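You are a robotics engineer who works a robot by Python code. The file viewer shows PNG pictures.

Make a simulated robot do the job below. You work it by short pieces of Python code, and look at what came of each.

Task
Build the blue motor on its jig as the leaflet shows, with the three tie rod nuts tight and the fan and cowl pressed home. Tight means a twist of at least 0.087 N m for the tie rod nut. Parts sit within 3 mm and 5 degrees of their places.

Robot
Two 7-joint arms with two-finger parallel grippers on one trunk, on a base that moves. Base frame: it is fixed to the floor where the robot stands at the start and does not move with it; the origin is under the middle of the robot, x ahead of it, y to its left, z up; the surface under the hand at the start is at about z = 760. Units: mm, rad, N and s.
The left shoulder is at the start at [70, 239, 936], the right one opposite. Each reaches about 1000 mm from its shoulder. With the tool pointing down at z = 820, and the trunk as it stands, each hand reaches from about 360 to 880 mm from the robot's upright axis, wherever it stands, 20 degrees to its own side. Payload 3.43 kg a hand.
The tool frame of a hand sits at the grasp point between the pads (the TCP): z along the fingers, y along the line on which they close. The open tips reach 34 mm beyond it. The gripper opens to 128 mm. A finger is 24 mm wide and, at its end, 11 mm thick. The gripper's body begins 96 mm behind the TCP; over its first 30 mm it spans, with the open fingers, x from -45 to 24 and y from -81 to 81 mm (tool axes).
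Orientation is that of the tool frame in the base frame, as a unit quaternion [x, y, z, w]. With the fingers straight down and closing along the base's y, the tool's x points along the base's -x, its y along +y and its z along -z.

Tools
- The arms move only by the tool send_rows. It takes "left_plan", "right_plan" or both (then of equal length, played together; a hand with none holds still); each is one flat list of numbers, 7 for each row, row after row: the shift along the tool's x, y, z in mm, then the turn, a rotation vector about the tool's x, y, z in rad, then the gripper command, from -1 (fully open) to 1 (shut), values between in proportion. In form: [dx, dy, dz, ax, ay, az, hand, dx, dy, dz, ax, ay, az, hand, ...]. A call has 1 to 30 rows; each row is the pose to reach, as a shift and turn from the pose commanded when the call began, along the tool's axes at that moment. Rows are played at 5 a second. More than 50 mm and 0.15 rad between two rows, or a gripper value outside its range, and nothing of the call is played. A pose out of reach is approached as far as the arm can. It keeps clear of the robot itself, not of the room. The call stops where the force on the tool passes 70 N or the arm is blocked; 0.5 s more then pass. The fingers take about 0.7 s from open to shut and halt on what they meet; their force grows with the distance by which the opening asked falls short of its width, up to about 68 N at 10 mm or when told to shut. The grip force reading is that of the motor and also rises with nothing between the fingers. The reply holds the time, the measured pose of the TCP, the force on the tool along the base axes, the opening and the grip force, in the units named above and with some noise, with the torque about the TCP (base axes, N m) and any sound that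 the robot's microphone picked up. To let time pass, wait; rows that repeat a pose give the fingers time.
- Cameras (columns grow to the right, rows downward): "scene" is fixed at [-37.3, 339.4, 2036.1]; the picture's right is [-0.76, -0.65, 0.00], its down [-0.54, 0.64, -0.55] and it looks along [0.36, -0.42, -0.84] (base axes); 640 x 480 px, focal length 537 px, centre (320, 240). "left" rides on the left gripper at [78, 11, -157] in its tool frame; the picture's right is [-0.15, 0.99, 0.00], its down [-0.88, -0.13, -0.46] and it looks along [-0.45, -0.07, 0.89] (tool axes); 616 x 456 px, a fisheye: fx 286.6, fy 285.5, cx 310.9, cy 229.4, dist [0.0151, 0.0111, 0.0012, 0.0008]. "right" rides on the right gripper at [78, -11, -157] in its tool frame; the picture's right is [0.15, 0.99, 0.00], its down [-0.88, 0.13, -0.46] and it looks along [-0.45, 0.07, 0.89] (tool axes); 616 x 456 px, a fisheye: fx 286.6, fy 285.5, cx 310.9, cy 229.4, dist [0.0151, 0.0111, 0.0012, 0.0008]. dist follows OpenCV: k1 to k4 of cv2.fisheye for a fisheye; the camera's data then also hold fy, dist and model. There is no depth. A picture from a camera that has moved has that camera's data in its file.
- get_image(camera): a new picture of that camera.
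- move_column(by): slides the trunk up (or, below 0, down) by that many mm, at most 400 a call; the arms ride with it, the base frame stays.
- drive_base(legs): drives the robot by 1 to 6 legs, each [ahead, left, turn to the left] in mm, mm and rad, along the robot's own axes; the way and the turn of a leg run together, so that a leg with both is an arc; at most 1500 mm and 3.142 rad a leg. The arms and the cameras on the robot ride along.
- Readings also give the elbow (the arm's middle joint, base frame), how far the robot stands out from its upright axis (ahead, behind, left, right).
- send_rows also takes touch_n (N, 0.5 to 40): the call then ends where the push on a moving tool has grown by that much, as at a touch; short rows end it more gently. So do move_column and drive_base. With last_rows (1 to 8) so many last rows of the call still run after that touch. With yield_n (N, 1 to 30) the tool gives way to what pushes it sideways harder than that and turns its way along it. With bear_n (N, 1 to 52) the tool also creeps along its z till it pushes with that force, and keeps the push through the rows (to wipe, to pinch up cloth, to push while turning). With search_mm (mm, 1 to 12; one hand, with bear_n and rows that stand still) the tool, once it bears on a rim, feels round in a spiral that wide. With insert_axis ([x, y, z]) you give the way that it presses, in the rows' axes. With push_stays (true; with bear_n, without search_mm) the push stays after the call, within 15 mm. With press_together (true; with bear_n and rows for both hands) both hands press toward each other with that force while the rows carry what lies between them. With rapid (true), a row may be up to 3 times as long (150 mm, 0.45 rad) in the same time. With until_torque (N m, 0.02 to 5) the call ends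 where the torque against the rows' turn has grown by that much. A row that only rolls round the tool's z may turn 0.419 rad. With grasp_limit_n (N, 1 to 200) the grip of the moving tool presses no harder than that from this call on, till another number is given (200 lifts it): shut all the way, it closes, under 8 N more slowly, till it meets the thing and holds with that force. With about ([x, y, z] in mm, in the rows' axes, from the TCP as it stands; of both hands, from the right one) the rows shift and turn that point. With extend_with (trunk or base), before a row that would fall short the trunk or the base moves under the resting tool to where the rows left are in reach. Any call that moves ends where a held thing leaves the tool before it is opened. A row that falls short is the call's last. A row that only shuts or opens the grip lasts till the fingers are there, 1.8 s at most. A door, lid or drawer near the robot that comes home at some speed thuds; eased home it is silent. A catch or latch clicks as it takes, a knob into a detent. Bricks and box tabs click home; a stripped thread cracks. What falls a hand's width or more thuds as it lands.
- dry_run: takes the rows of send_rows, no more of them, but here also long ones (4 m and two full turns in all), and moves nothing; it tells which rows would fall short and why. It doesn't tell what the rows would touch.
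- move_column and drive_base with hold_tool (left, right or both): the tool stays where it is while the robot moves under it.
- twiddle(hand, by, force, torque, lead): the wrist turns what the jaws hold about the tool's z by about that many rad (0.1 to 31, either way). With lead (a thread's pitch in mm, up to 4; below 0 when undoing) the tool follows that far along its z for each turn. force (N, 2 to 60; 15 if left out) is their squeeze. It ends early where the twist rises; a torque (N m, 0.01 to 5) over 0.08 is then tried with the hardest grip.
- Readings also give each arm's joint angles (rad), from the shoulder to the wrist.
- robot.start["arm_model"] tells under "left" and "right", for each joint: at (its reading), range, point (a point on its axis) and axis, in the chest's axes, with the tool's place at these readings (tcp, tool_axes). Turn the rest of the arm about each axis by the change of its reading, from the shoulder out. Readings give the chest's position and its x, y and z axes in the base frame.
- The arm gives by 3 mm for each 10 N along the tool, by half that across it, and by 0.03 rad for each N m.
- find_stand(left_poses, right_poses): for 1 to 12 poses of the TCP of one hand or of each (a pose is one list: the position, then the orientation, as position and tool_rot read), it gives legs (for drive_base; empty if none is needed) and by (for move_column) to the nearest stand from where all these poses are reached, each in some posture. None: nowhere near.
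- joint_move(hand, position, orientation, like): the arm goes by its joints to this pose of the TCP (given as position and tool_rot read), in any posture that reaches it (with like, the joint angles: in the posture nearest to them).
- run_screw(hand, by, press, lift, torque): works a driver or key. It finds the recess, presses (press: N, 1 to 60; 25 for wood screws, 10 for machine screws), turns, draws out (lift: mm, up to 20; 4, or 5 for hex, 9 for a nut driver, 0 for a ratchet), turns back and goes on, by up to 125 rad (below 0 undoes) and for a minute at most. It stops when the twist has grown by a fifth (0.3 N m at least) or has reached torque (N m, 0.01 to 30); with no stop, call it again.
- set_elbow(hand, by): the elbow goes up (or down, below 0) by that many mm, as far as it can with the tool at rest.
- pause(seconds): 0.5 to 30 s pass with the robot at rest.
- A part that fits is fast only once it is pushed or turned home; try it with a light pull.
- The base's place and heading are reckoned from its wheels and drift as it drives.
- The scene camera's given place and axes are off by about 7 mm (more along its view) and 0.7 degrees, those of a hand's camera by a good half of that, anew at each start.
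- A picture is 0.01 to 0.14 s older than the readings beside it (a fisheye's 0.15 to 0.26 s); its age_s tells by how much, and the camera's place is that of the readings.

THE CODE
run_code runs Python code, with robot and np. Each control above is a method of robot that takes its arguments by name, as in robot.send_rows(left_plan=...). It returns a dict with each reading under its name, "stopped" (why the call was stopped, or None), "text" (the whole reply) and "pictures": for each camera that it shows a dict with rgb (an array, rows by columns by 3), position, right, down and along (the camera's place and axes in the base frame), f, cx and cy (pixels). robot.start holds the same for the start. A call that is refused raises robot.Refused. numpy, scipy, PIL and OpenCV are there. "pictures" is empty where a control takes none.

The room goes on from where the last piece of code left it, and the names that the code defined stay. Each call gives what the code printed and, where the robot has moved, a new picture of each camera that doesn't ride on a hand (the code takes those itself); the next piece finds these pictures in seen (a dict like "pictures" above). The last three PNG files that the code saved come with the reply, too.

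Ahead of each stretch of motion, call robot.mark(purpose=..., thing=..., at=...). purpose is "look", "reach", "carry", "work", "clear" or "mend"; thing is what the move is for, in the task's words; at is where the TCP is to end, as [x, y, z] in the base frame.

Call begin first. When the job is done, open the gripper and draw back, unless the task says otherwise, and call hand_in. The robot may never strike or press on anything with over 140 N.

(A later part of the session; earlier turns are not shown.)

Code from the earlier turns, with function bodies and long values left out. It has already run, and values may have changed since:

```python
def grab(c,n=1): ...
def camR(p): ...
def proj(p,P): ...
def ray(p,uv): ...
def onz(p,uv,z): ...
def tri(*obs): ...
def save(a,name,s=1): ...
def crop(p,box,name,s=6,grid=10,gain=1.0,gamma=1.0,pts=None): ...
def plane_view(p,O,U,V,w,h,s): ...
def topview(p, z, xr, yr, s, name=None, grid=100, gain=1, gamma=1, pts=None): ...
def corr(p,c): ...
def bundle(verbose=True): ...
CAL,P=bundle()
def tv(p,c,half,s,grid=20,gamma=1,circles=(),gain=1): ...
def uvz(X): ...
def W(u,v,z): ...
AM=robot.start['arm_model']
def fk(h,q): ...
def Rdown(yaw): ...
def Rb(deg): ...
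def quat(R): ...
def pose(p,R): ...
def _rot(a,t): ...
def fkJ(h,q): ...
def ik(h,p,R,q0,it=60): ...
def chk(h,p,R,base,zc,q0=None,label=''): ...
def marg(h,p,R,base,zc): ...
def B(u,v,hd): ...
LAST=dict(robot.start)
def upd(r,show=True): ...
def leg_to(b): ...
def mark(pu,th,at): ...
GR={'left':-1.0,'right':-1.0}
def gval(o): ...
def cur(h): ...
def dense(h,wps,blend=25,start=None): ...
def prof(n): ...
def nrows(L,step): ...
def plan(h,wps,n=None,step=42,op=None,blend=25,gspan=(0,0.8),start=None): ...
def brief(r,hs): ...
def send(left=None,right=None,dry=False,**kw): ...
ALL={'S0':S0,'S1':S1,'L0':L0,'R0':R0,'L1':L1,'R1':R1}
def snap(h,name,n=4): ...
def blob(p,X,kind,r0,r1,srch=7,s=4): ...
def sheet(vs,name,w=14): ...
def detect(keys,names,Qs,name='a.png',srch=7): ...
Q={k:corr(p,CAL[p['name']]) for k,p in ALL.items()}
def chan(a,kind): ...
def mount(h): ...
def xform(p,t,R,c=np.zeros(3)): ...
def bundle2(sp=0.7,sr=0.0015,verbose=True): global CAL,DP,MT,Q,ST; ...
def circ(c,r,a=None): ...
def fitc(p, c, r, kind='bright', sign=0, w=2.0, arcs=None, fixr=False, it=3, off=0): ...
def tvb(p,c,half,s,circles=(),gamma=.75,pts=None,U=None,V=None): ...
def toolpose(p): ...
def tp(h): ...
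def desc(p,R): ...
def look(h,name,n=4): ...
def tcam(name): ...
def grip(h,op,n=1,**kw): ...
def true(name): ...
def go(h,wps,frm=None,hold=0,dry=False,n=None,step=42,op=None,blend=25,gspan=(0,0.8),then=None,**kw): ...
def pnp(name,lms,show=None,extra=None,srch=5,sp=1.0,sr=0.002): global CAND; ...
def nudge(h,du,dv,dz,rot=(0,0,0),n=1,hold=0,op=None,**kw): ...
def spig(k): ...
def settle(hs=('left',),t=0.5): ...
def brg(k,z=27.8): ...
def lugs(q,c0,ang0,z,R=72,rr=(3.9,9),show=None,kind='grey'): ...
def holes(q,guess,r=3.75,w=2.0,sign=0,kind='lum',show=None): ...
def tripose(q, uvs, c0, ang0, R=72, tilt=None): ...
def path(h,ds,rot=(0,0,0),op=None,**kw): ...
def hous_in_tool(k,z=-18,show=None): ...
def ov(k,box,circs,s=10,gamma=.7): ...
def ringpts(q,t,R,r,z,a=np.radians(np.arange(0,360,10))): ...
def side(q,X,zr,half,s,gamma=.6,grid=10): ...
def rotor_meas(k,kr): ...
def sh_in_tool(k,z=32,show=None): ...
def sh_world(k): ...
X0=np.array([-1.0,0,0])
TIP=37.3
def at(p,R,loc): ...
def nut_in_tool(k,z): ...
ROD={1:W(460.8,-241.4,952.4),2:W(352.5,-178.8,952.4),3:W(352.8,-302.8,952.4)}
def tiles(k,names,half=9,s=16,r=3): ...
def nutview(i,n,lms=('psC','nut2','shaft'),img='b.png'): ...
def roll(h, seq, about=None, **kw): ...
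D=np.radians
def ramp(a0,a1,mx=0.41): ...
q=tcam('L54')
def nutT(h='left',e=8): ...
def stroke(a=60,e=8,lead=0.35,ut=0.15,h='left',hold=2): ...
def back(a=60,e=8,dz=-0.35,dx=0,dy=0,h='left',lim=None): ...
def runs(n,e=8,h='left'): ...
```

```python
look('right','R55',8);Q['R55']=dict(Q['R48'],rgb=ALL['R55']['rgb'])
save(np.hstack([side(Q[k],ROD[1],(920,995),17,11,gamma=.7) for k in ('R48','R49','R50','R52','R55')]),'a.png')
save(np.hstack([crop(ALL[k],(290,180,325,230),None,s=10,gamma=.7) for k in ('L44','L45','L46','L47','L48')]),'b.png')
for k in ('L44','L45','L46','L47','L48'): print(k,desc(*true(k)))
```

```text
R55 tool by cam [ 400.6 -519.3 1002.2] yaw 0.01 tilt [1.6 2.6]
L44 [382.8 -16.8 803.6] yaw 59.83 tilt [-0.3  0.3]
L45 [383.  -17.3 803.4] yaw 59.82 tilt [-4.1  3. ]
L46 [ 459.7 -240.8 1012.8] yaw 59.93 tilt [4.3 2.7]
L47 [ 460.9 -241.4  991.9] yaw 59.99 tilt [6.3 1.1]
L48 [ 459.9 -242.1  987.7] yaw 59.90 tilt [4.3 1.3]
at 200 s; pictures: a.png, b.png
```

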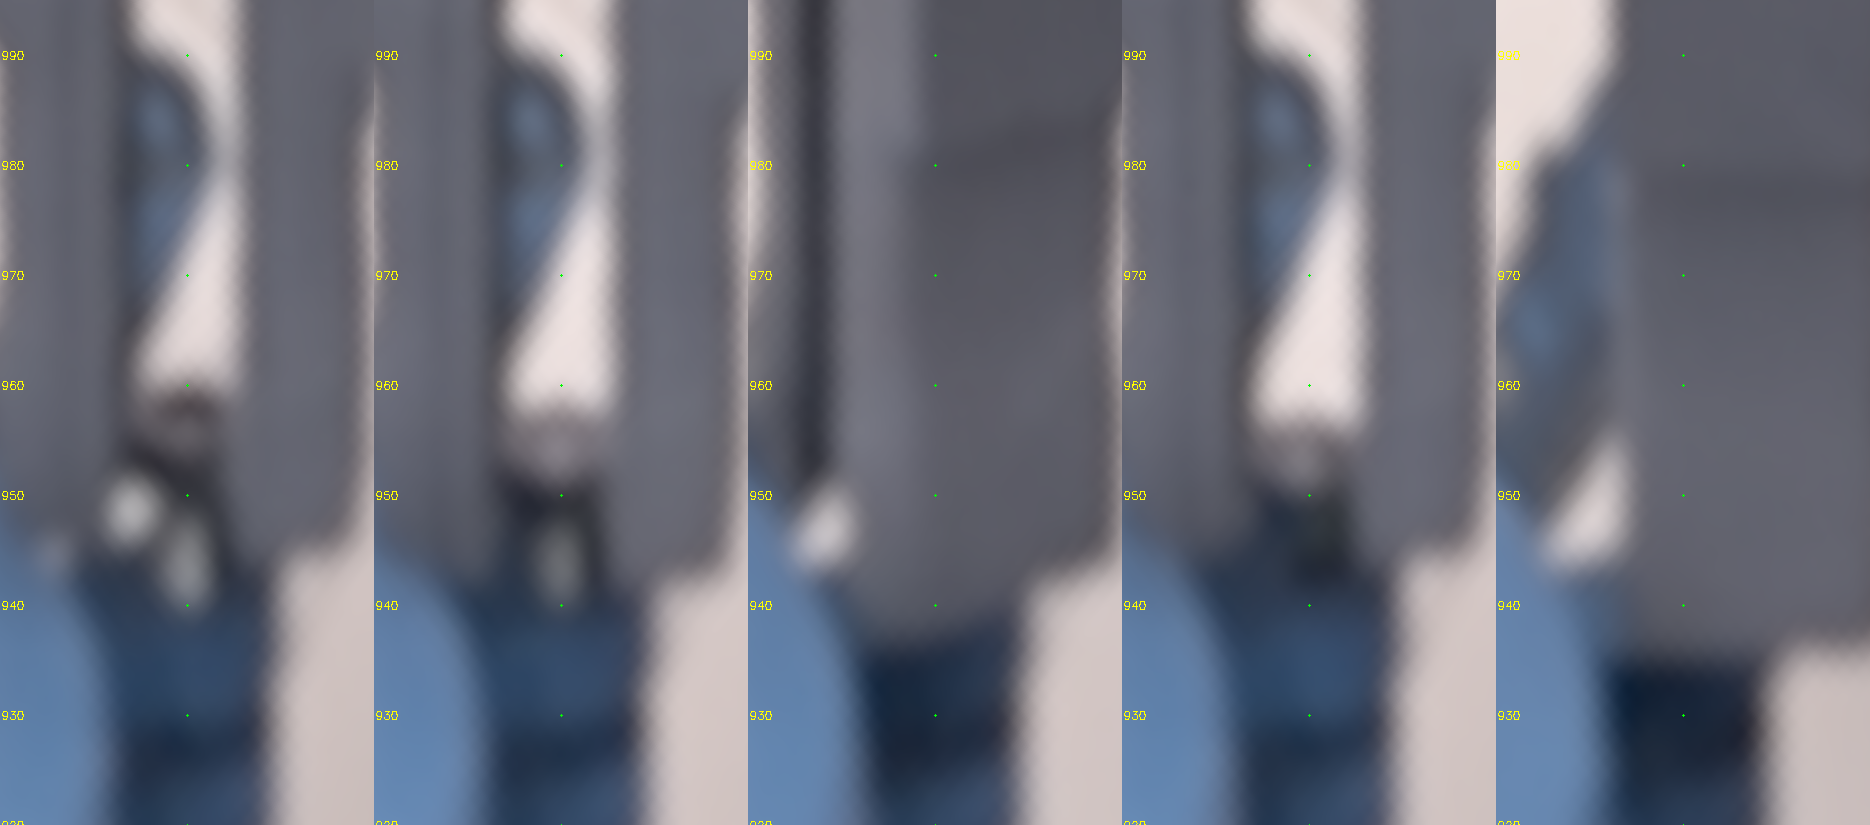

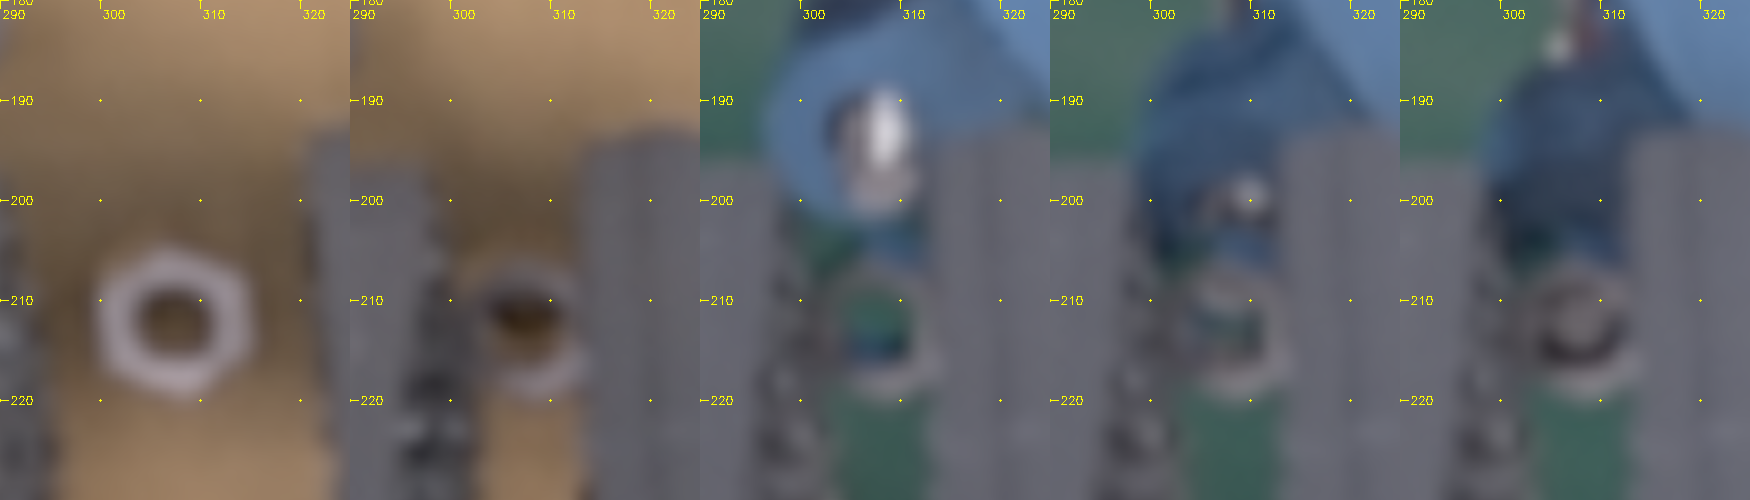

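```python
T,F=nutT()
r=back(dx=0.1*F[0],dy=0.1*F[1],dz=0.3)
r=stroke(lead=-1.2,hold=3)
look('left','L56',8)
save(np.hstack([crop(ALL[k],(285,195,335,245),None,s=14,gamma=.9) for k in ('L55','L56')]),'b.png')
```

```text
t 201.7 stopped: None
  left uvz [ 465.  -237.6  981.5] yaw -149.82 tilt(u,v mrad) [ 7.1 -1.2] F [ 1.  -2.1  0.5] T [-0.07 -0.   -0.03] open 9.2 grip 40.8 q [ 1.64 -0.04 -1.52  1.55  1.63 -1.61 -1.03] elb [ 432.  102. 1205.]
   left_mean force : [-0.2, -0.5, -0.14]
   right_mean force : [0.26, 0.18, -0.03]
   left joints allow a turn about the tool's z of : [1.92, -4.014]
t 203.0 stopped: None
  left uvz [ 465.4 -244.6  982.3] yaw 149.96 tilt(u,v mrad) [ 6.  -0.6] F [-0.1  2.3 -5.2] T [ 0.06 -0.03  0.  ] open 9.1 grip 41.4 q [ 1.63 -0.06 -1.5   1.53  1.62 -1.63 -2.08] elb [ 432.   96. 1194.]
   left_mean force : [-0.38, 2.2, -5.4]
   right_mean force : [-0.16, -0.26, 0.2]
   left joints allow a turn about the tool's z of : [0.873, -5.061]
   twist 0.009 F tool [-1.9 -1.2  5.4]
L56 tool by cam [ 465.7 -243.9  981.8] yaw 149.97 tilt [4.9 0. ]
at 203 s; pictures: scene, b.png
```

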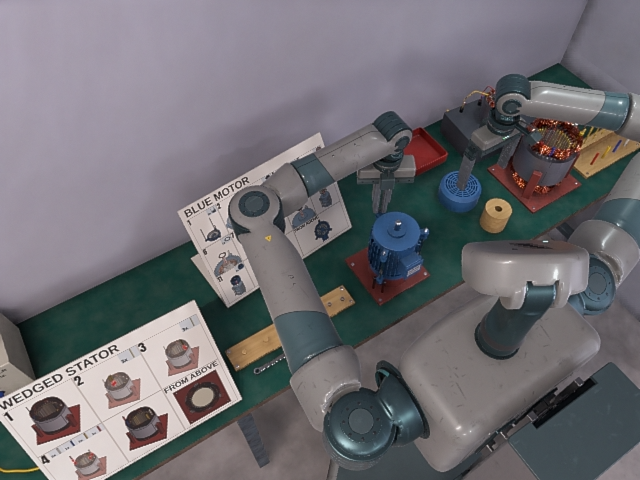

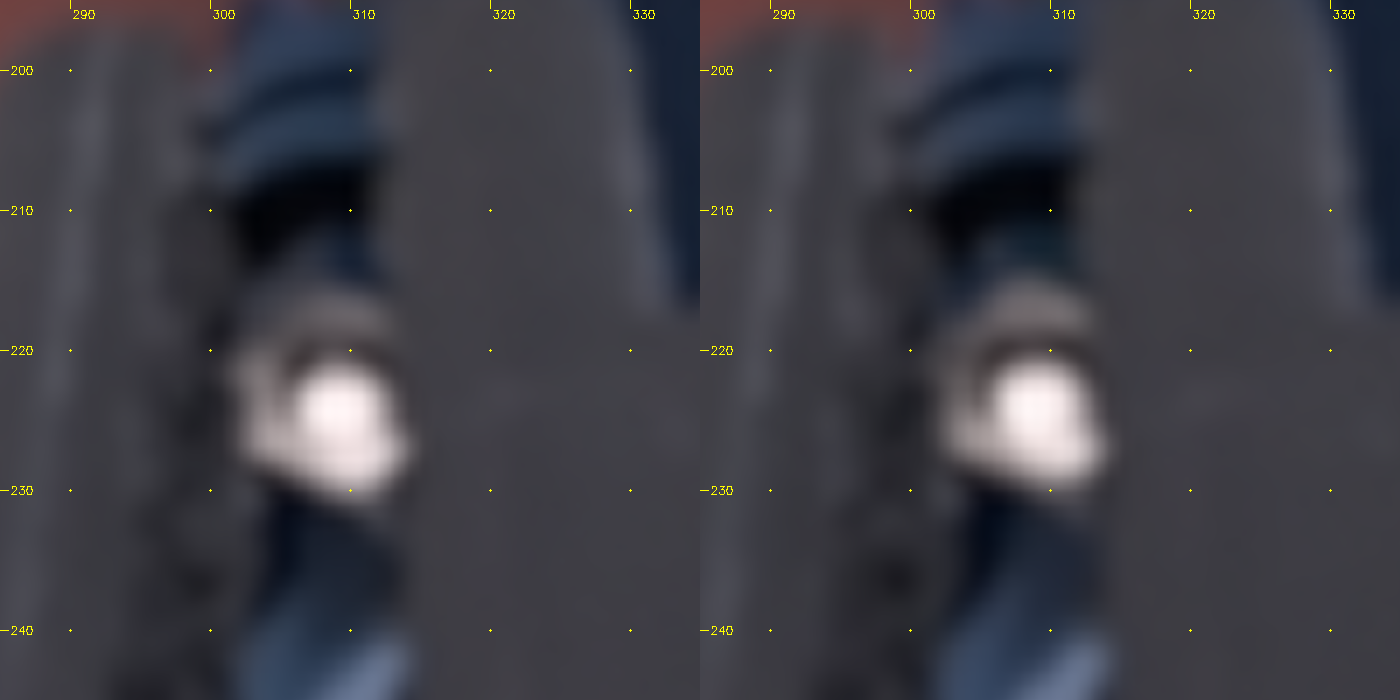

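```python
import io,contextlib
def quiet(f,*a,**k):
    with contextlib.redirect_stdout(io.StringIO()): return f(*a,**k)
NST=0
def runs(n,e=8,h='left',dz0=None,lead=0.25):
    global NST
    for i in range(n):
        T,F=nutT(h,e)
        r=quiet(back,e=e,dx=0.08*F[0],dy=0.08*F[1],h=h,dz=(-lead if (i or dz0 is None) else dz0)); T0,F0=nutT(h,e); o0=LAST[h+'_opening']
        if r['stopped'] or not 8.3<o0<10.3: print('odd grip',r['text']); return
        r=quiet(stroke,e=e,h=h,lead=lead); T,F=nutT(h,e); NST+=1
        print(NST,'t',r['time_s'],'shut',o0,F0.round(1),'%.3f'%T0,'| end',desc(*cur(h)),LAST[h+'_opening'],LAST[h+'_grip_force'],F.round(1),'twist %.3f'%T,r['stopped'],[ (k,r[k]) for k in r if 'sound' in k])
        if r['stopped'] or abs(T)>0.08 or np.linalg.norm(F)>12: print('END after',i+1); return
runs(8,dz0=1.0)
look('left','L57',8)
save(np.hstack([crop(ALL[k],(285,195,335,245),None,s=14,gamma=.9) for k in ('L55','L57')]),'b.png')
```

```text
1 t 206.7 shut 9.5 [-0.6  0.6  0.2] 0.015 | end [ 467.3 -244.5  982.2] yaw 150.32 tilt [4.4 3.6] 9.5 15.0 [ 1.1 -0.7  0.2] twist -0.025 None []
2 t 209.9 shut 9.2 [ 0.4 -0.4  0.1] -0.017 | end [ 466.6 -244.8  982.6] yaw 150.07 tilt [4.6 5.6] 9.1 38.4 [-2.5 -2.  -2.6] twist 0.046 None []
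3 t 213.6 shut 9.2 [-0.9  0.2 -0.2] 0.018 | end [ 464.9 -244.1  981.6] yaw 149.96 tilt [2.2 1.8] 9.1 40.0 [-3.3 -0.3  0.1] twist 0.013 None []
4 t 217.0 shut 9.2 [ 0.7  0.4 -0.1] -0.023 | end [ 466.2 -245.2  982.1] yaw 149.96 tilt [ 5.6 -4.6] 9.1 40.5 [-0.2 -2.8 -1.9] twist 0.022 None []
5 t 220.4 shut 9.1 [-0.   0.3 -0. ] -0.013 | end [ 465.2 -244.2  983.3] yaw 150.11 tilt [ 2.  -0.2] 9.1 41.6 [ 1.1 -1.  -0.1] twist -0.002 None []
6 t 223.6 shut 9.1 [ 0.6  0.6 -0. ] 0.005 | end [ 465.3 -245.6  981.8] yaw 149.96 tilt [8.2 1.2] 9.1 41.8 [-0.7 -2.  -0.1] twist 0.026 None []
7 t 226.6 shut 9.8 [ 0.   0.3 -0.2] 0.007 | end [ 466.5 -243.6  982.5] yaw 150.11 tilt [ 8.  -0.8] 9.8 13.2 [ 1.3 -0.7 -0.2] twist -0.024 None []
8 t 229.8 shut 9.1 [-0.1 -0.6 -0.3] -0.005 | end [ 466.6 -243.9  983.4] yaw 150.32 tilt [ 2.  -0.2] 9.1 30.5 [-0.3 -0.6 -0.1] twist 0.025 None []
L57 tool by cam [ 466.4 -243.   983.5] yaw 150.29 tilt [1.5 1.8]
at 230 s; pictures: scene, b.png
```

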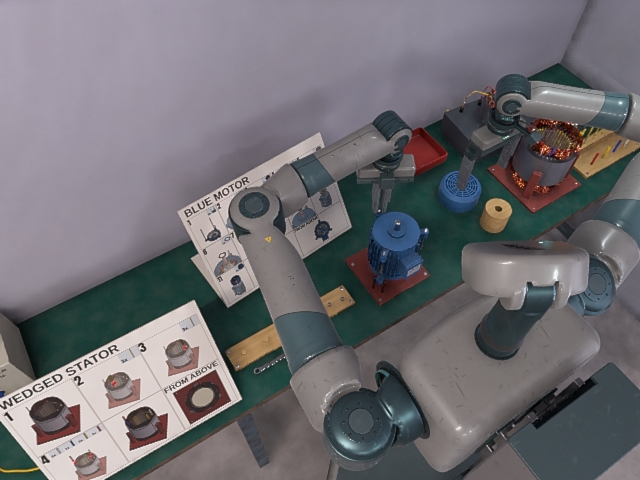

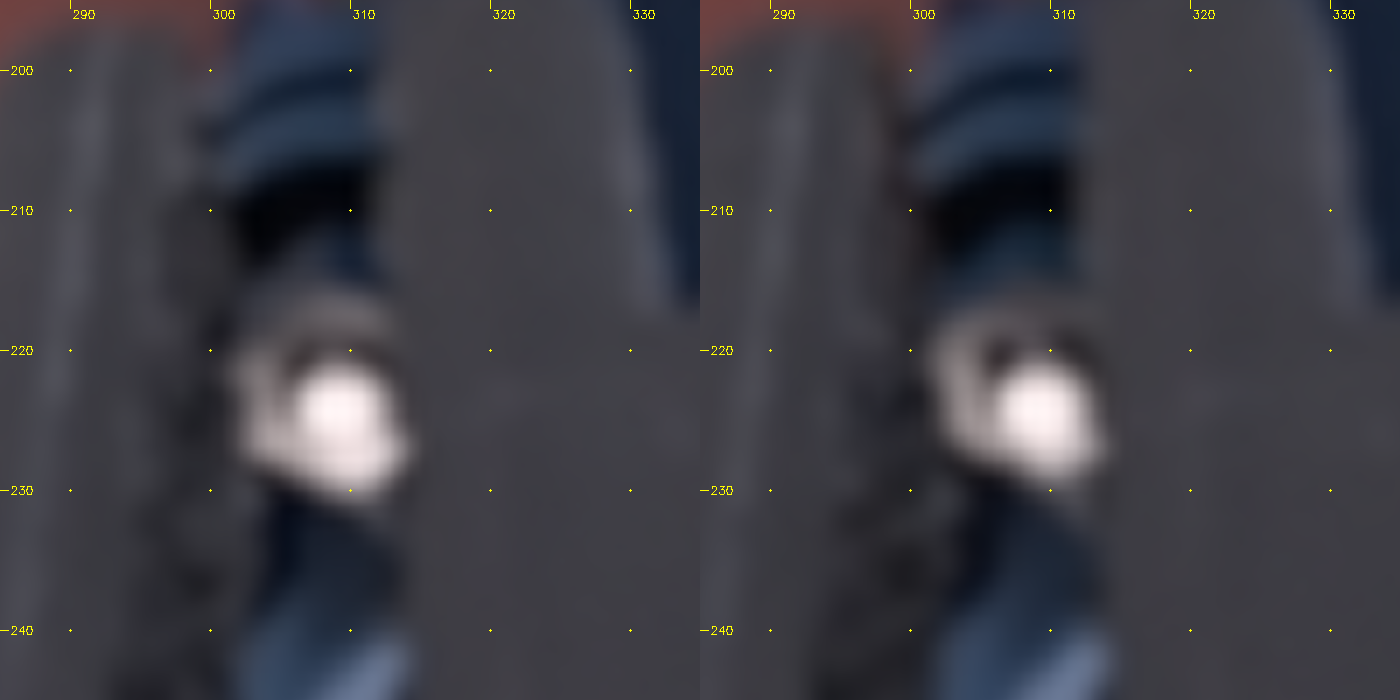

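```python
runs(10,dz0=0.3,lead=0.17)
look('left','L58',8)
save(np.hstack([crop(ALL[k],(285,195,335,245),None,s=12,gamma=.9) for k in ('L55','L57','L58')]),'b.png')
```

```text
9 t 232.7 shut 9.4 [0.1 0.2 0.3] -0.012 | end [ 466.6 -244.2  981.8] yaw 150.22 tilt [4.2 1.6] 9.4 14.2 [ 1.  -1.1 -0. ] twist 0.049 None []
10 t 236.0 shut 9.5 [ 0.3 -0.8  0.1] -0.003 | end [ 467.1 -245.5  981.7] yaw 150.22 tilt [2.2 1.8] 9.5 39.4 [-0.9 -0.1 -1.6] twist 0.001 None []
11 t 239.2 shut 9.5 [ 0.4 -0.3 -0.3] -0.008 | end [ 466.  -245.1  982.4] yaw 149.96 tilt [ 6.  -0.6] 9.4 39.3 [ 1.4 -1.5 -2.1] twist 0.012 None []
12 t 242.6 shut 9.5 [-0.3  0.  -0.3] -0.020 | end [ 467.4 -244.4  981.3] yaw 150.07 tilt [4.2 1.6] 9.4 39.7 [-1.4 -0.7  0.2] twist -0.004 None []
13 t 245.8 shut 9.4 [-0.4  0.1  0.1] 0.029 | end [ 465.5 -244.3  981.1] yaw 150.11 tilt [ 1.8 -2.2] 9.4 41.9 [ 1.3  1.3 -0.5] twist 0.049 None []
14 t 249.2 shut 9.5 [ 0.3 -0.5 -0.2] 0.024 | end [ 465.6 -244.   981.2] yaw 149.96 tilt [ 4.  -0.4] 9.5 38.4 [-3.5 -0.5 -0.1] twist 0.004 None []
15 t 252.5 shut 9.5 [ 0.6  0.6 -0.2] -0.014 | end [ 466.7 -243.6  982.1] yaw 149.96 tilt [ 4.  -0.4] 9.4 36.9 [ 2.8 -1.  -0.1] twist 0.008 None []
16 t 256.6 shut 9.4 [0.3 0.5 0.1] 0.006 | end [ 466.4 -244.2  980.4] yaw 150.22 tilt [ 3.8 -2.4] 9.4 40.3 [-0.6  0.7  0. ] twist -0.016 None []
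17 t 260.3 shut 9.4 [0.5 0.2 0.2] -0.012 | end [ 467.7 -244.4  981.5] yaw 149.96 tilt [ 1.6 -4.2] 9.4 40.6 [1.6 2.2 0. ] twist -0.028 None []
18 t 263.7 shut 9.5 [-0.6 -0.8  0. ] 0.017 | end [ 467.3 -244.5  980.9] yaw 150.22 tilt [ 2.  -0.2] 9.5 38.0 [-1.5  2.6  0.1] twist 0.019 None []
L58 tool by cam [ 467.2 -244.   980.8] yaw 150.23 tilt [0.5 0.7]
at 264 s; pictures: scene, b.png
```

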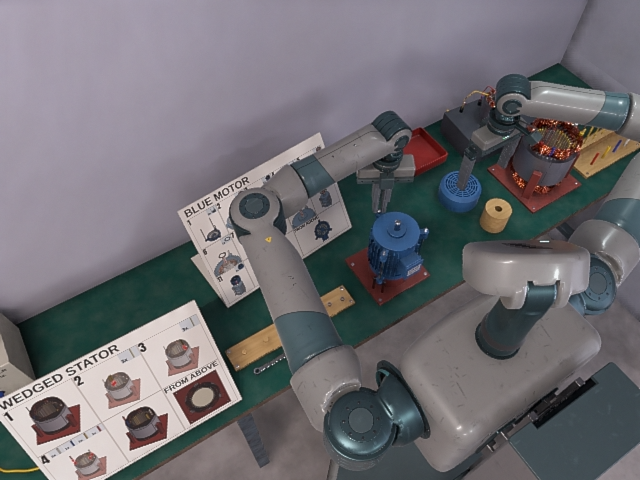

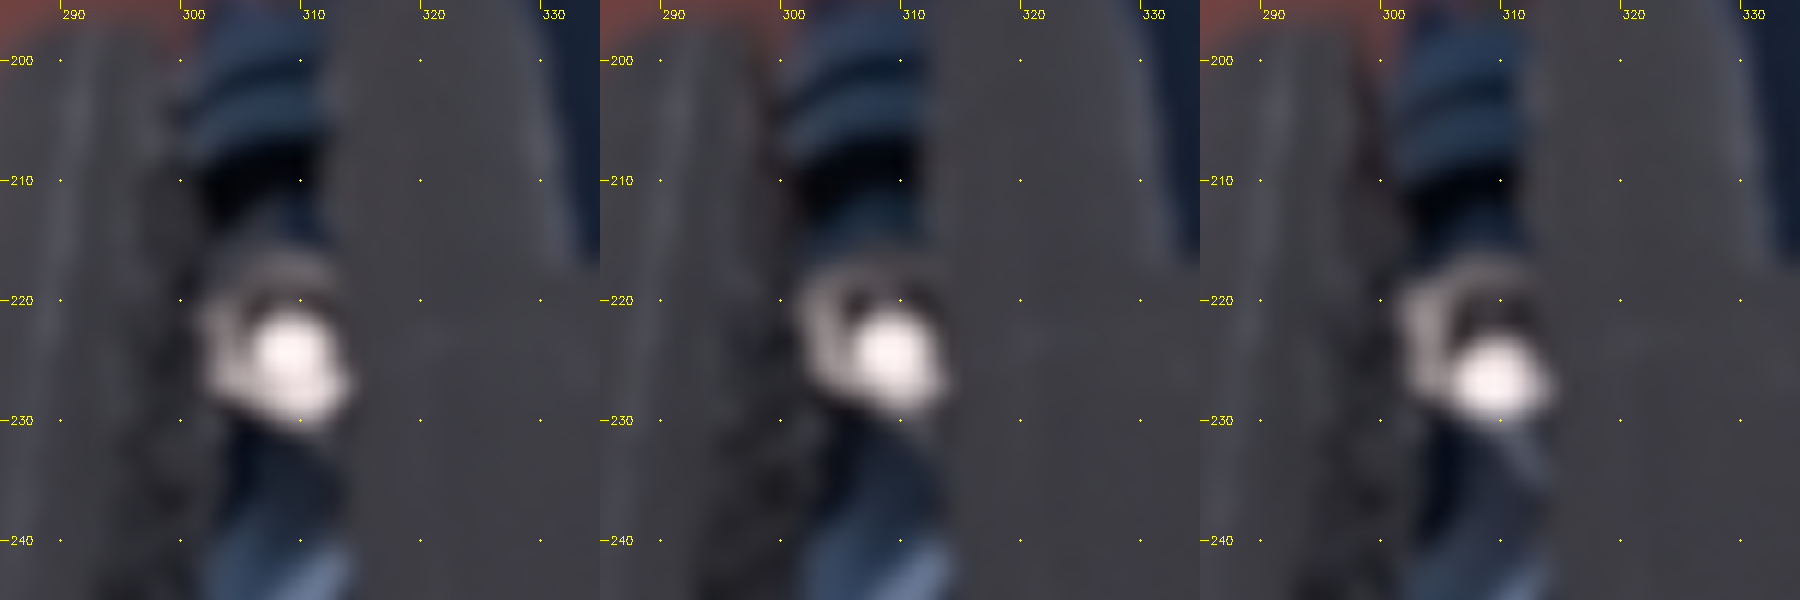

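```python
look('right','R58',8);Q['R58']=dict(Q['R48'],rgb=ALL['R58']['rgb'])
print(proj(Q['R48'],np.array([W(389.3,-241.2,948)])))
box=(470,60,616,270)
a=[crop(ALL[k],box,None,s=4,gamma=.7,grid=0) for k in ('R55','R58')]
df=np.clip(128+3*(a[1].astype(float)-a[0]),0,255)
save(np.hstack(a+[df]),'a.png')
box=(240,130,420,310)
a=[crop(ALL[k],box,None,s=5,gamma=.7,grid=20) for k in ('L55','L58')]
save(np.hstack(a),'b.png')
```

```text
R58 tool by cam [ 400.5 -519.6 1002.2] yaw -0.00 tilt [1.7 2.8]
[[564.717 224.284]]
at 264 s; pictures: a.png, b.png
```

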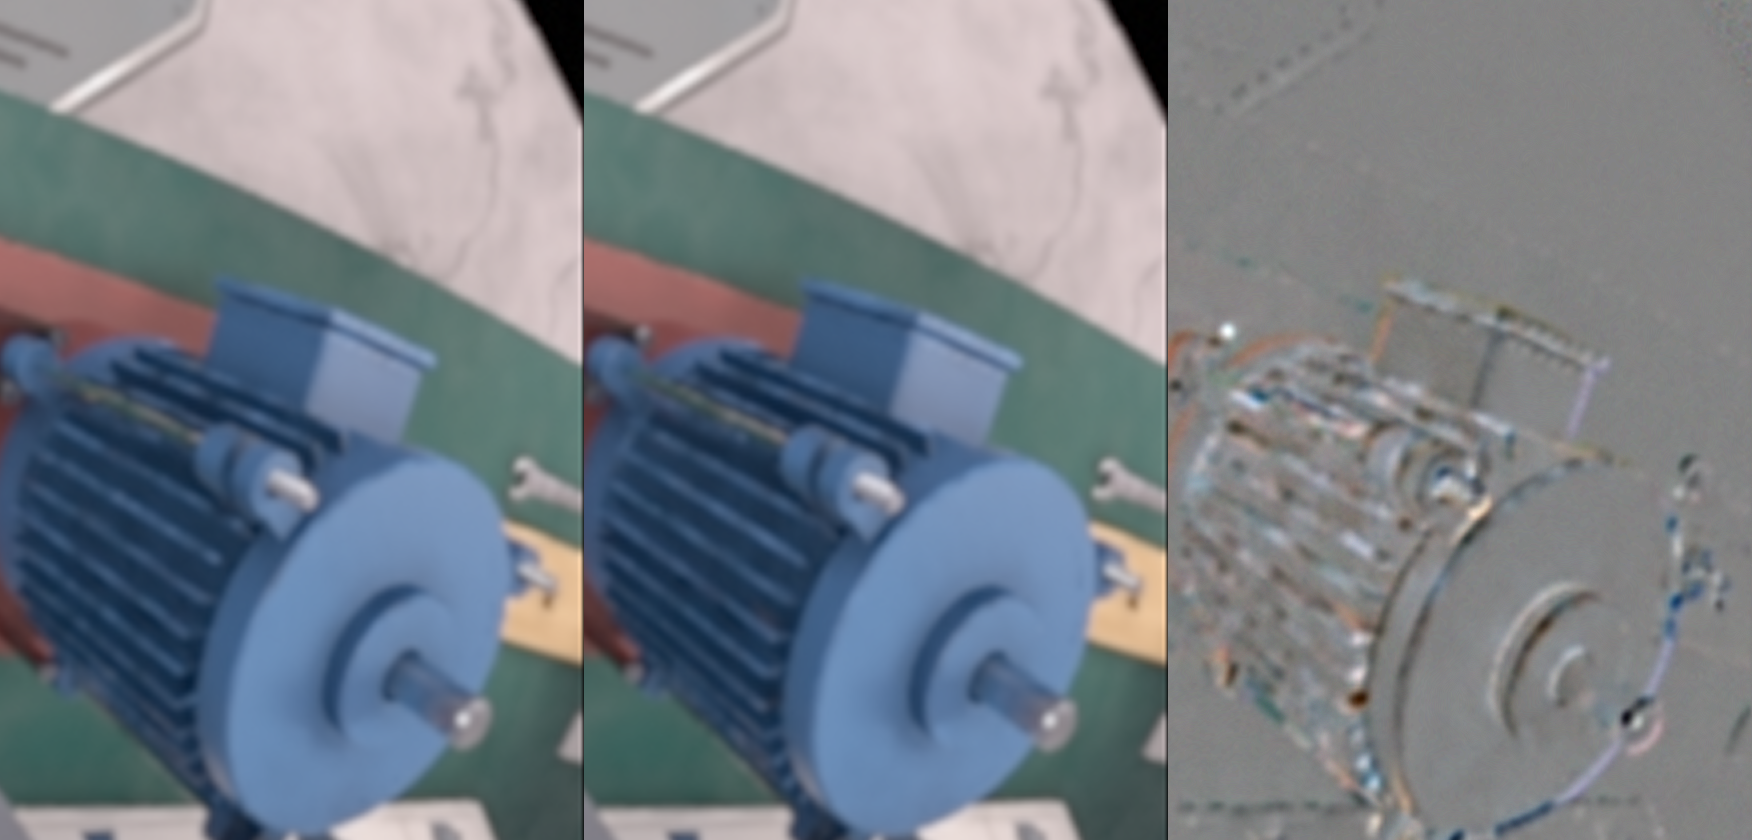

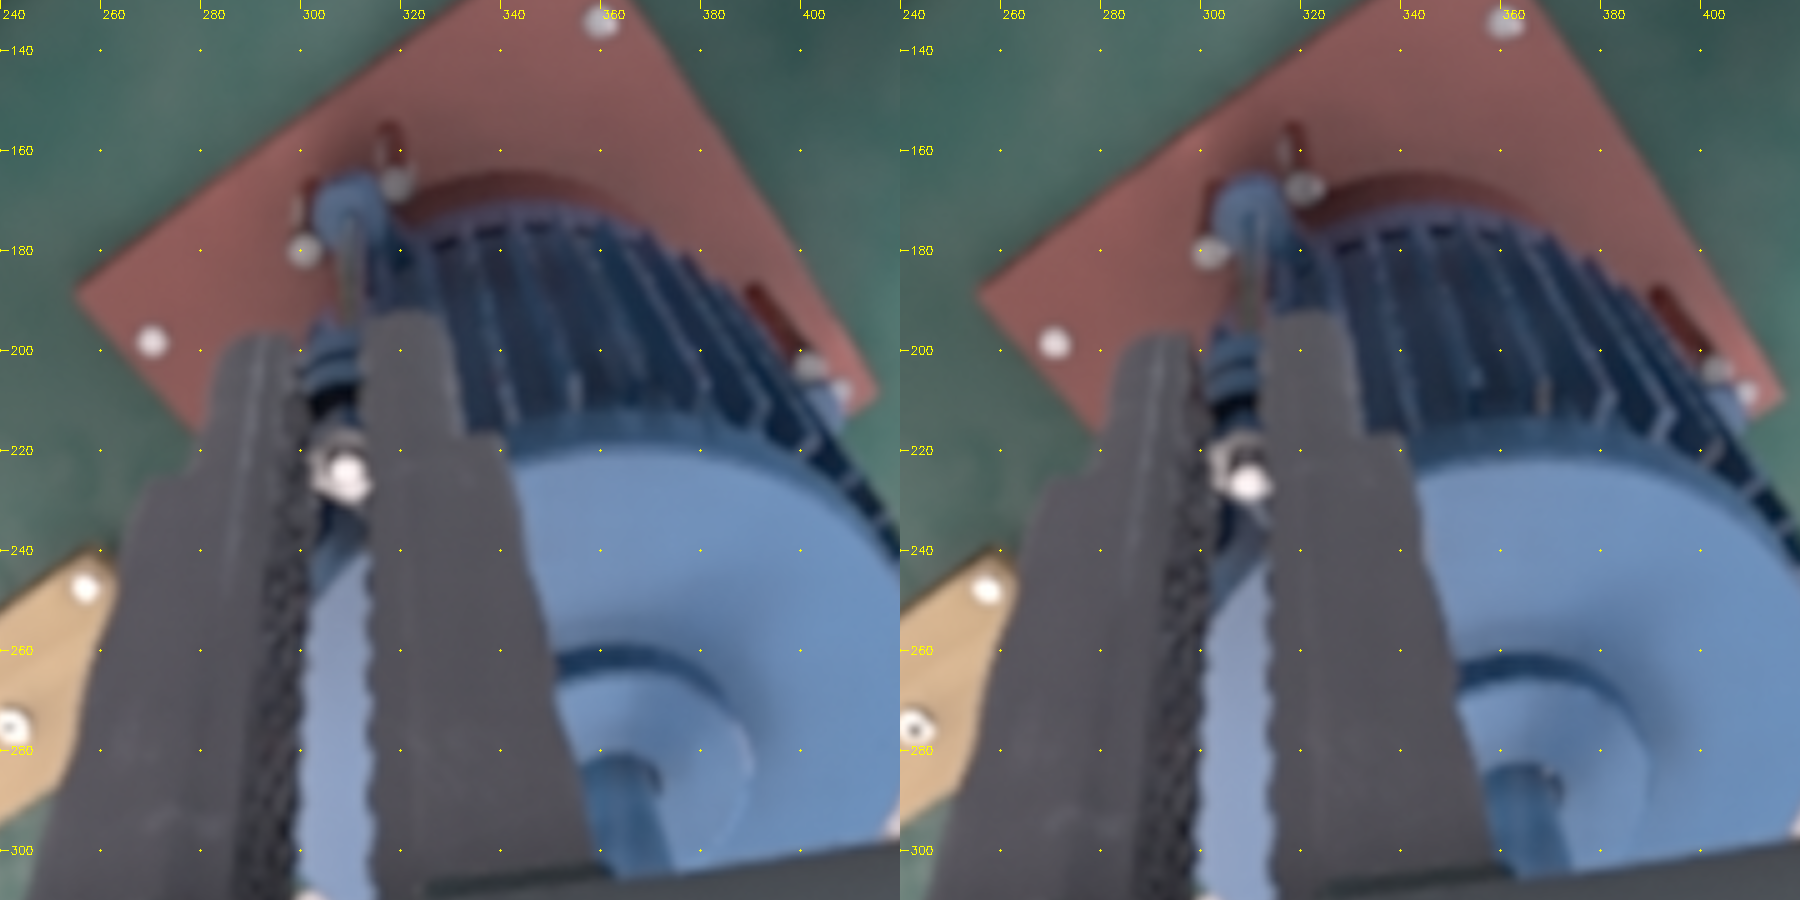

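```python
print(proj(Q['R48'],np.array([W(352.8,-302.8,z) for z in (952.4,942,939)])))
runs(10,dz0=0.65,lead=0.2)
look('left','L59',8)
save(np.hstack([crop(ALL[k],(285,195,335,245),None,s=12,gamma=.9) for k in ('L57','L58','L59')]),'b.png')
```

```text
[[545.842 183.907]
 [539.129 180.38 ]
 [537.249 179.404]]
19 t 266.7 shut 9.5 [ 0.3 -0.6 -0.2] -0.005 | end [ 466.1 -244.3  981.4] yaw 149.81 tilt [ 2.  -0.2] 9.4 40.8 [-1.1  0.4 -0.2] twist 0.057 None []
20 t 270.0 shut 9.5 [0.5 0.1 0.1] -0.031 | end [ 467.6 -244.1  981.6] yaw 150.22 tilt [ 9.5 -5. ] 9.4 36.7 [4.6 0.2 0.1] twist 0.048 None []
21 t 273.8 shut 9.5 [ 0.2 -0.7 -0.2] 0.076 | end [ 467.5 -245.7  981.2] yaw 150.22 tilt [ 3.8 -2.4] 9.5 36.9 [-0.1  1.1 -0.2] twist 0.031 None []
22 t 277.3 shut 9.4 [ 0.8  0.2 -0. ] 0.028 | end [ 466.6 -245.1  980.2] yaw 150.07 tilt [ 5.6 -4.6] 9.4 39.2 [ 1.7  0.7 -0.1] twist 0.054 None []
23 t 281.5 shut 9.5 [-0.3 -1.5 -0.3] 0.012 | end [ 466.7 -245.9  980.9] yaw 150.22 tilt [ 7.8 -2.8] 9.5 32.1 [ 1.5 -2.1 -0.2] twist 0.026 None []
24 t 285.4 shut 9.5 [ 0.6  0.4 -0. ] 0.027 | end [ 466.5 -245.6  980.4] yaw 151.09 tilt [ 4.  -0.4] 9.5 39.8 [ 0.6 -0.3 -0. ] twist -0.008 stopped in row 4 (left hand): the torque grew by the amount asked; the commanded pose is now the measured one []
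END after 6
L59 tool by cam [ 467.8 -242.5  979.8] yaw 151.05 tilt [2.1 0.7]
at 285 s; pictures: scene, b.png
```

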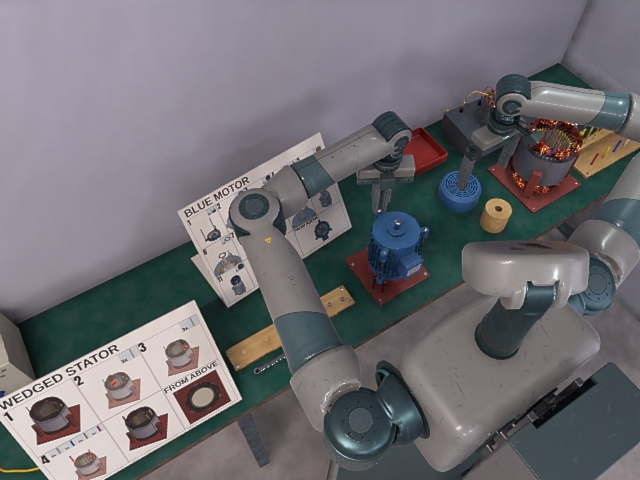

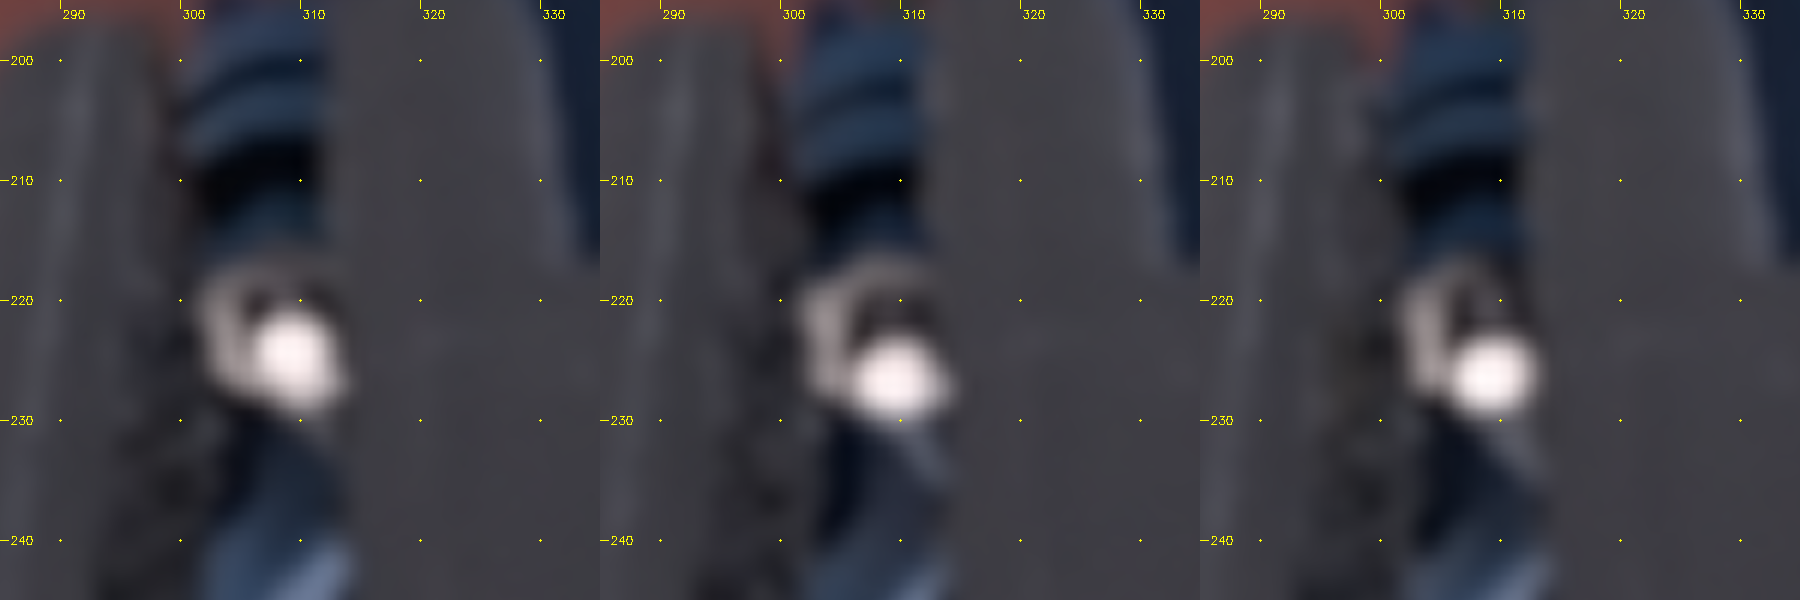

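```python
def snug(a=3,e=8,h='left',ut=0.35):
    n=max(2,int(np.ceil(a/1.5))); seq=[(D(a)*(i+1)/n,0,None) for i in range(n)]; seq+=[seq[-1]]*2
    r=roll(h,seq,about=[-e,0,0],until_torque=ut); T,F=nutT(h,e); print('   twist %.3f'%T,'F tool',F.round(1)); return r
r=snug(3); print(r['text'])
```

```text
t 286.3 stopped: None
  left uvz [ 466.3 -246.   980.4] yaw 148.17 tilt(u,v mrad) [4.2 1.5] F [ 1.7 -1.1  0.7] T [0.03 0.02 0.06] open 9.5 grip 40.6 q [ 1.61 -0.06 -1.48  1.52  1.59 -1.66 -2.12] elb [ 431.   94. 1188.]
   left_mean force : [1.66, -1.25, 0.07]
   right_mean force : [-0.12, 0.23, -0.01]
   left joints allow a turn about the tool's z of : [0.873, -5.061]
   twist 0.064 F tool [ 2.  -0.5 -0.1]
time_s: 286.3
left_position: [366.7, -378.8, 980.4]
left_tool_rot: [0.906, -0.422, 0.002, -0.001]
left_wrist_force: [1.3, -1.6, 0.7]
left_mean force: [1.66, -1.25, 0.07]
left_ft_torque: [0.03, 0.01, 0.06]
left_opening: 9.5
left_grip_force: 40.6
left_joint angles: [1.607, -0.058, -1.478, 1.522, 1.593, -1.662, -2.117]
left_elbow: [439.1, -44.8, 1188.1]
right_position: [218.8, -619.5, 1001.2]
right_tool_rot: [0.158, 0.987, 0.001, 0.001]
right_wrist_force: [0.5, 0.0, 0.0]
right_mean force: [-0.12, 0.23, -0.01]
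right_ft_torque: [0.01, 0.03, -0.01]
right_opening: 128.1
right_grip_force: 0.0
right_joint angles: [2.082, 1.306, -1.96, 2.121, 1.731, -1.59, 0.794]
right_elbow: [-96.9, -742.6, 1228.4]
left joints allow a turn about the tool's z of: [0.873, -5.061]
trunk travel left (down, up): [-649.0, 291.0]
robot x, y, heading: [-89.1, -68.6, -0.312]
stands out: [612.0, 299.0, 300.0, 726.0]
chest position: [-85.7, -71.2, 1168.0]
chest axes: [[0.9514, -0.308, -0.004], [0.308, 0.9514, 0.0025], [0.003, -0.0036, 1.0]]
at 286 s; pictures: scene
```

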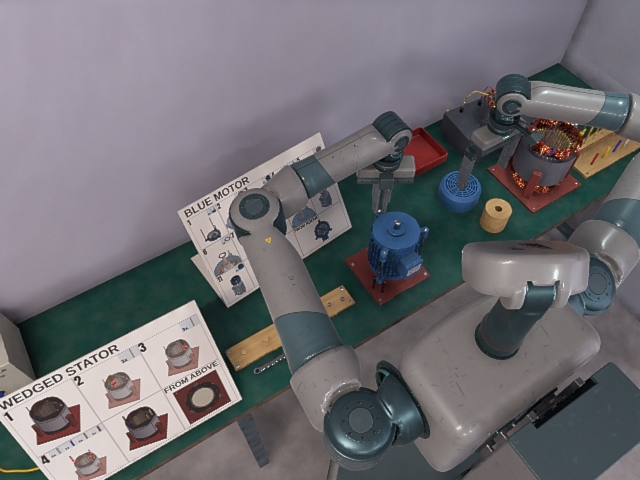

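```python
def slow(a=60,e=8,h='left',ut=0.2,per=5):
    n=int(np.ceil(a/per)); seq=[(D(a)*(i+1)/n,0.1*(i+1)/n,None) for i in range(n)]; seq+=[seq[-1]]*2
    r=roll(h,seq,about=[-e,0,0],until_torque=ut); T,F=nutT(h,e); print('   twist %.3f'%T,'F tool',F.round(1)); return r
T,F=nutT()
r=back(dx=0.1*F[0],dy=0.1*F[1],dz=0.0)
r=slow()
```

```text
t 288.3 stopped: None
  left uvz [ 465.3 -237.3  981. ] yaw -151.67 tilt(u,v mrad) [1.8 0.8] F [-1.2  1.6  0.4] T [ 0.01 -0.01 -0.02] open 9.5 grip 39.8 q [ 1.61 -0.04 -1.49  1.54  1.6  -1.65 -1.07] elb [ 430.   99. 1191.]
   left_mean force : [-0.14, 0.71, 0.01]
   right_mean force : [-0.14, -0.11, 0.06]
   left joints allow a turn about the tool's z of : [1.92, -4.014]
t 292.3 stopped: stopped in row 12 (left hand): the torque grew by the amount asked; the commanded pose is now the measured one
  left uvz [ 467.6 -243.5  979.8] yaw 157.63 tilt(u,v mrad) [0.1 2. ] F [-0.3  0.  -0.2] T [-0.09  0.03  0.03] open 9.6 grip 40.8 q [ 1.61 -0.06 -1.48  1.52  1.6  -1.66 -1.96] elb [ 433.   91. 1186.]
   left joints allow a turn about the tool's z of : [0.873, -4.887]
   stopped in row 12 (left hand) : the torque grew by the amount asked; the commanded pose is now the measured one
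   twist 0.034 F tool [-0.6 -0.4 -0. ]
at 292 s; pictures: scene
```

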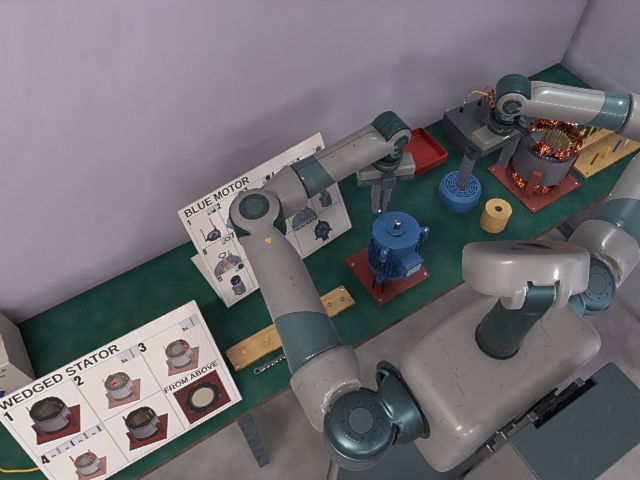

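```python
r=snug(5)
vals=[]
for i in range(3):
    g=robot.get_image(camera='left'); print({k:g[k] for k in g if 'torque' in k or k=='time_s'})
```

```text
t 294.4 stopped: None
  left uvz [ 467.2 -243.9  979.8] yaw 153.09 tilt(u,v mrad) [ 2.  -0.2] F [ 0.7 -2.5 -0.4] T [-0.08  0.02  0.29] open 9.1 grip 42.2 q [ 1.6  -0.06 -1.48  1.52  1.59 -1.66 -2.04] elb [ 432.   92. 1184.]
   left_mean force : [0.42, -2.18, 0.0]
   right_mean force : [-0.31, 0.2, -0.22]
   left joints allow a turn about the tool's z of : [0.873, -5.061]
   twist 0.280 F tool [1.8 1.2 0. ]
{}
{}
{}
at 294 s; pictures: scene
```

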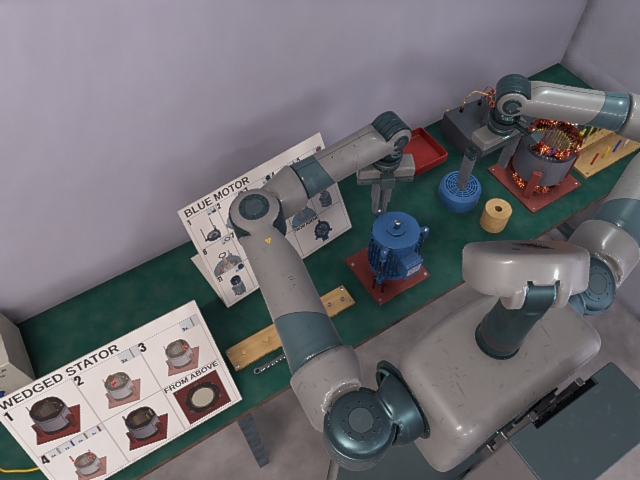

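```python
base=LAST['robot x, y, heading']; zc=LAST['chest position'][2]; q0=np.array(LAST['left_joint angles'])
for lab,p in [('rod1',W(460.8,-241.4,986)),('rod3',W(352.8,-302.8,986)),('rod2',W(352.5,-178.8,986)),('nut2',W(382.5,-45,804)),('nut1',W(377.5,-82,804))]:
    for yaw in (-60,60):
        qq=q0.copy(); qq[6]=1.57+D(yaw); chk('left',p,Rb(yaw),base,zc,qq,'%s %d'%(lab,yaw))
print(AM['left'].get('range') if isinstance(AM['left'],dict) else None)
```

```text
rod1 -60 left err 0.0 margin 0.35 j2 [ 1.61 -0.05 -1.49  1.53  1.61 -1.66  0.53] elbow [ 432.   94. 1192.]
rod1 60 left err 0.0 margin 0.35 j2 [ 1.61 -0.05 -1.49  1.53  1.61 -1.66  2.63] elbow [ 432.   94. 1192.]
rod3 -60 left err 0.0 margin 0.19 j2 [ 1.66 -0.21 -1.52  1.65  1.67 -1.6   0.81] elbow [ 417.   29. 1211.]
rod3 60 left err 0.0 margin 0.12 j7 [ 1.79 -0.21 -1.65  1.65  1.79 -1.43  2.88] elbow [ 408.   28. 1261.]
rod2 -60 left err 0.0 margin 0.35 j6 [ 1.61  0.07 -1.46  1.98  1.65 -1.66  0.87] elbow [ 435.  148. 1190.]
rod2 60 left err 0.0 margin 0.08 j7 [ 1.84  0.07 -1.7   1.98  1.79 -1.37  2.92] elbow [ 420.  147. 1284.]
nut2 -60 left err 0.0 margin 0.41 j4 [ 1.34  0.41 -1.7   2.11  1.28 -1.5   0.67] elbow [ 400.  291. 1074.]
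nut2 60 left err 0.0 margin 0.29 j7 [ 1.19  0.42 -1.52  2.11  1.22 -1.65  2.71] elbow [ 383.  293. 1023.]
nut1 -60 left err 0.0 margin 0.45 j4 [ 1.34  0.32 -1.7   2.06  1.29 -1.5   0.72] elbow [ 411.  253. 1074.]
nut1 60 left err 0.0 margin 0.25 j7 [ 1.17  0.32 -1.5   2.06  1.21 -1.69  2.75] elbow [ 391.  255. 1011.]
[[-1.15192, 2.96706], [-0.40143, 2.56563], [-2.56563, 2.56563], [0.03491, 2.51327], [-2.86234, 2.86234], [-2.00713, 2.00713], [-3.00197, 3.00197]]
at 294 s; pictures: none, as the robot has not moved
```

```python
def go2(h,wps,first,frm=None,hold=0,dry=False,step=42,op=None,blend=25,gspan=(0.2,0.8),**kw):
    st=tp(h) if frm is None else (true(frm) if isinstance(frm,str) else frm)
    g=GR[h]; GR[h]=gval(first)
    rows=plan(h,wps,step=step,op=op,blend=blend,gspan=gspan,start=st); GR[h]=g
    rows=np.vstack([np.r_[np.zeros(6),gval(first)],rows]+[rows[-1:]]*hold); print(len(rows),'rows')
    return send(**{h:rows},dry=dry,**kw)
TIPL=np.array(X0)+[0,0,TIP]
p0,R0_=tp('left'); n2=uvz(P['nut2'])
tgt=at(W(n2[0]-.2,n2[1]-.25,782),Rb(-60),TIPL)
wps=[(p0+[0,0,24],R0_),(W(440,-150,1008),Rb(-150)),(W(392,-62,935),Rb(-92)),(tgt,Rb(-60))]
go2('left',wps,15.5,op=19,hold=2,step=48,blend=12,dry=True)
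mark('reach','tie rod nut',tgt-[0,0,15])
r=go2('left',wps,15.5,op=19,hold=2,step=48,blend=12)
look('left','L60',6); pnp('L60',['nut1','nut2','bs1','bs2','psA','psB','wr','bs3','bs4'],show='a.png',sp=1.5,sr=0.003)
t,R=true('L60'); print('tip',uvz(t+R@[-1,-0.35,TIP]))
save(ALL['L60']['rgb'],'b.png',2)
```

```text
24 rows
every row is in reach
24 rows
t 299.6 stopped: None
  left uvz [386.5 -48.6 821.4] yaw -60.59 tilt(u,v mrad) [10.4  4.6] F [-0.5 -0.6  0.2] T [ 0.01 -0.02 -0.02] open 18.4 grip 0.1 q [ 1.35  0.41 -1.65  2.13  1.29 -1.54  0.67] elb [ 398.  293. 1080.]
   left_mean force : [0.19, -0.05, -0.55]
   right_mean force : [-0.07, 0.11, 0.04]
   left joints allow a turn about the tool's z of : [3.665, -2.443]
   the left forearm leant on something, up to 37 N : 
   hardest press of base, trunk or arm so far : 37 N
L60 tool by cam [384.5 -47.  821.8] yaw -60.64 tilt [12.   4.6]
L60 true [385.  -47.4 821.6] yaw -60.58 tilt [13.6  5.1] {'nut1': [-6.5, 1.8], 'nut2': [-0.3, -0.2], 'bs1': [0.3, 0.2], 'bs2': [0.8, -0.3], 'psB': [0.0, -0.1]}
tip [385.7 -48.2 784.3]
at 300 s; hardest press of base, trunk or arm so far: 37 N; pictures: scene, a.png, b.png
```

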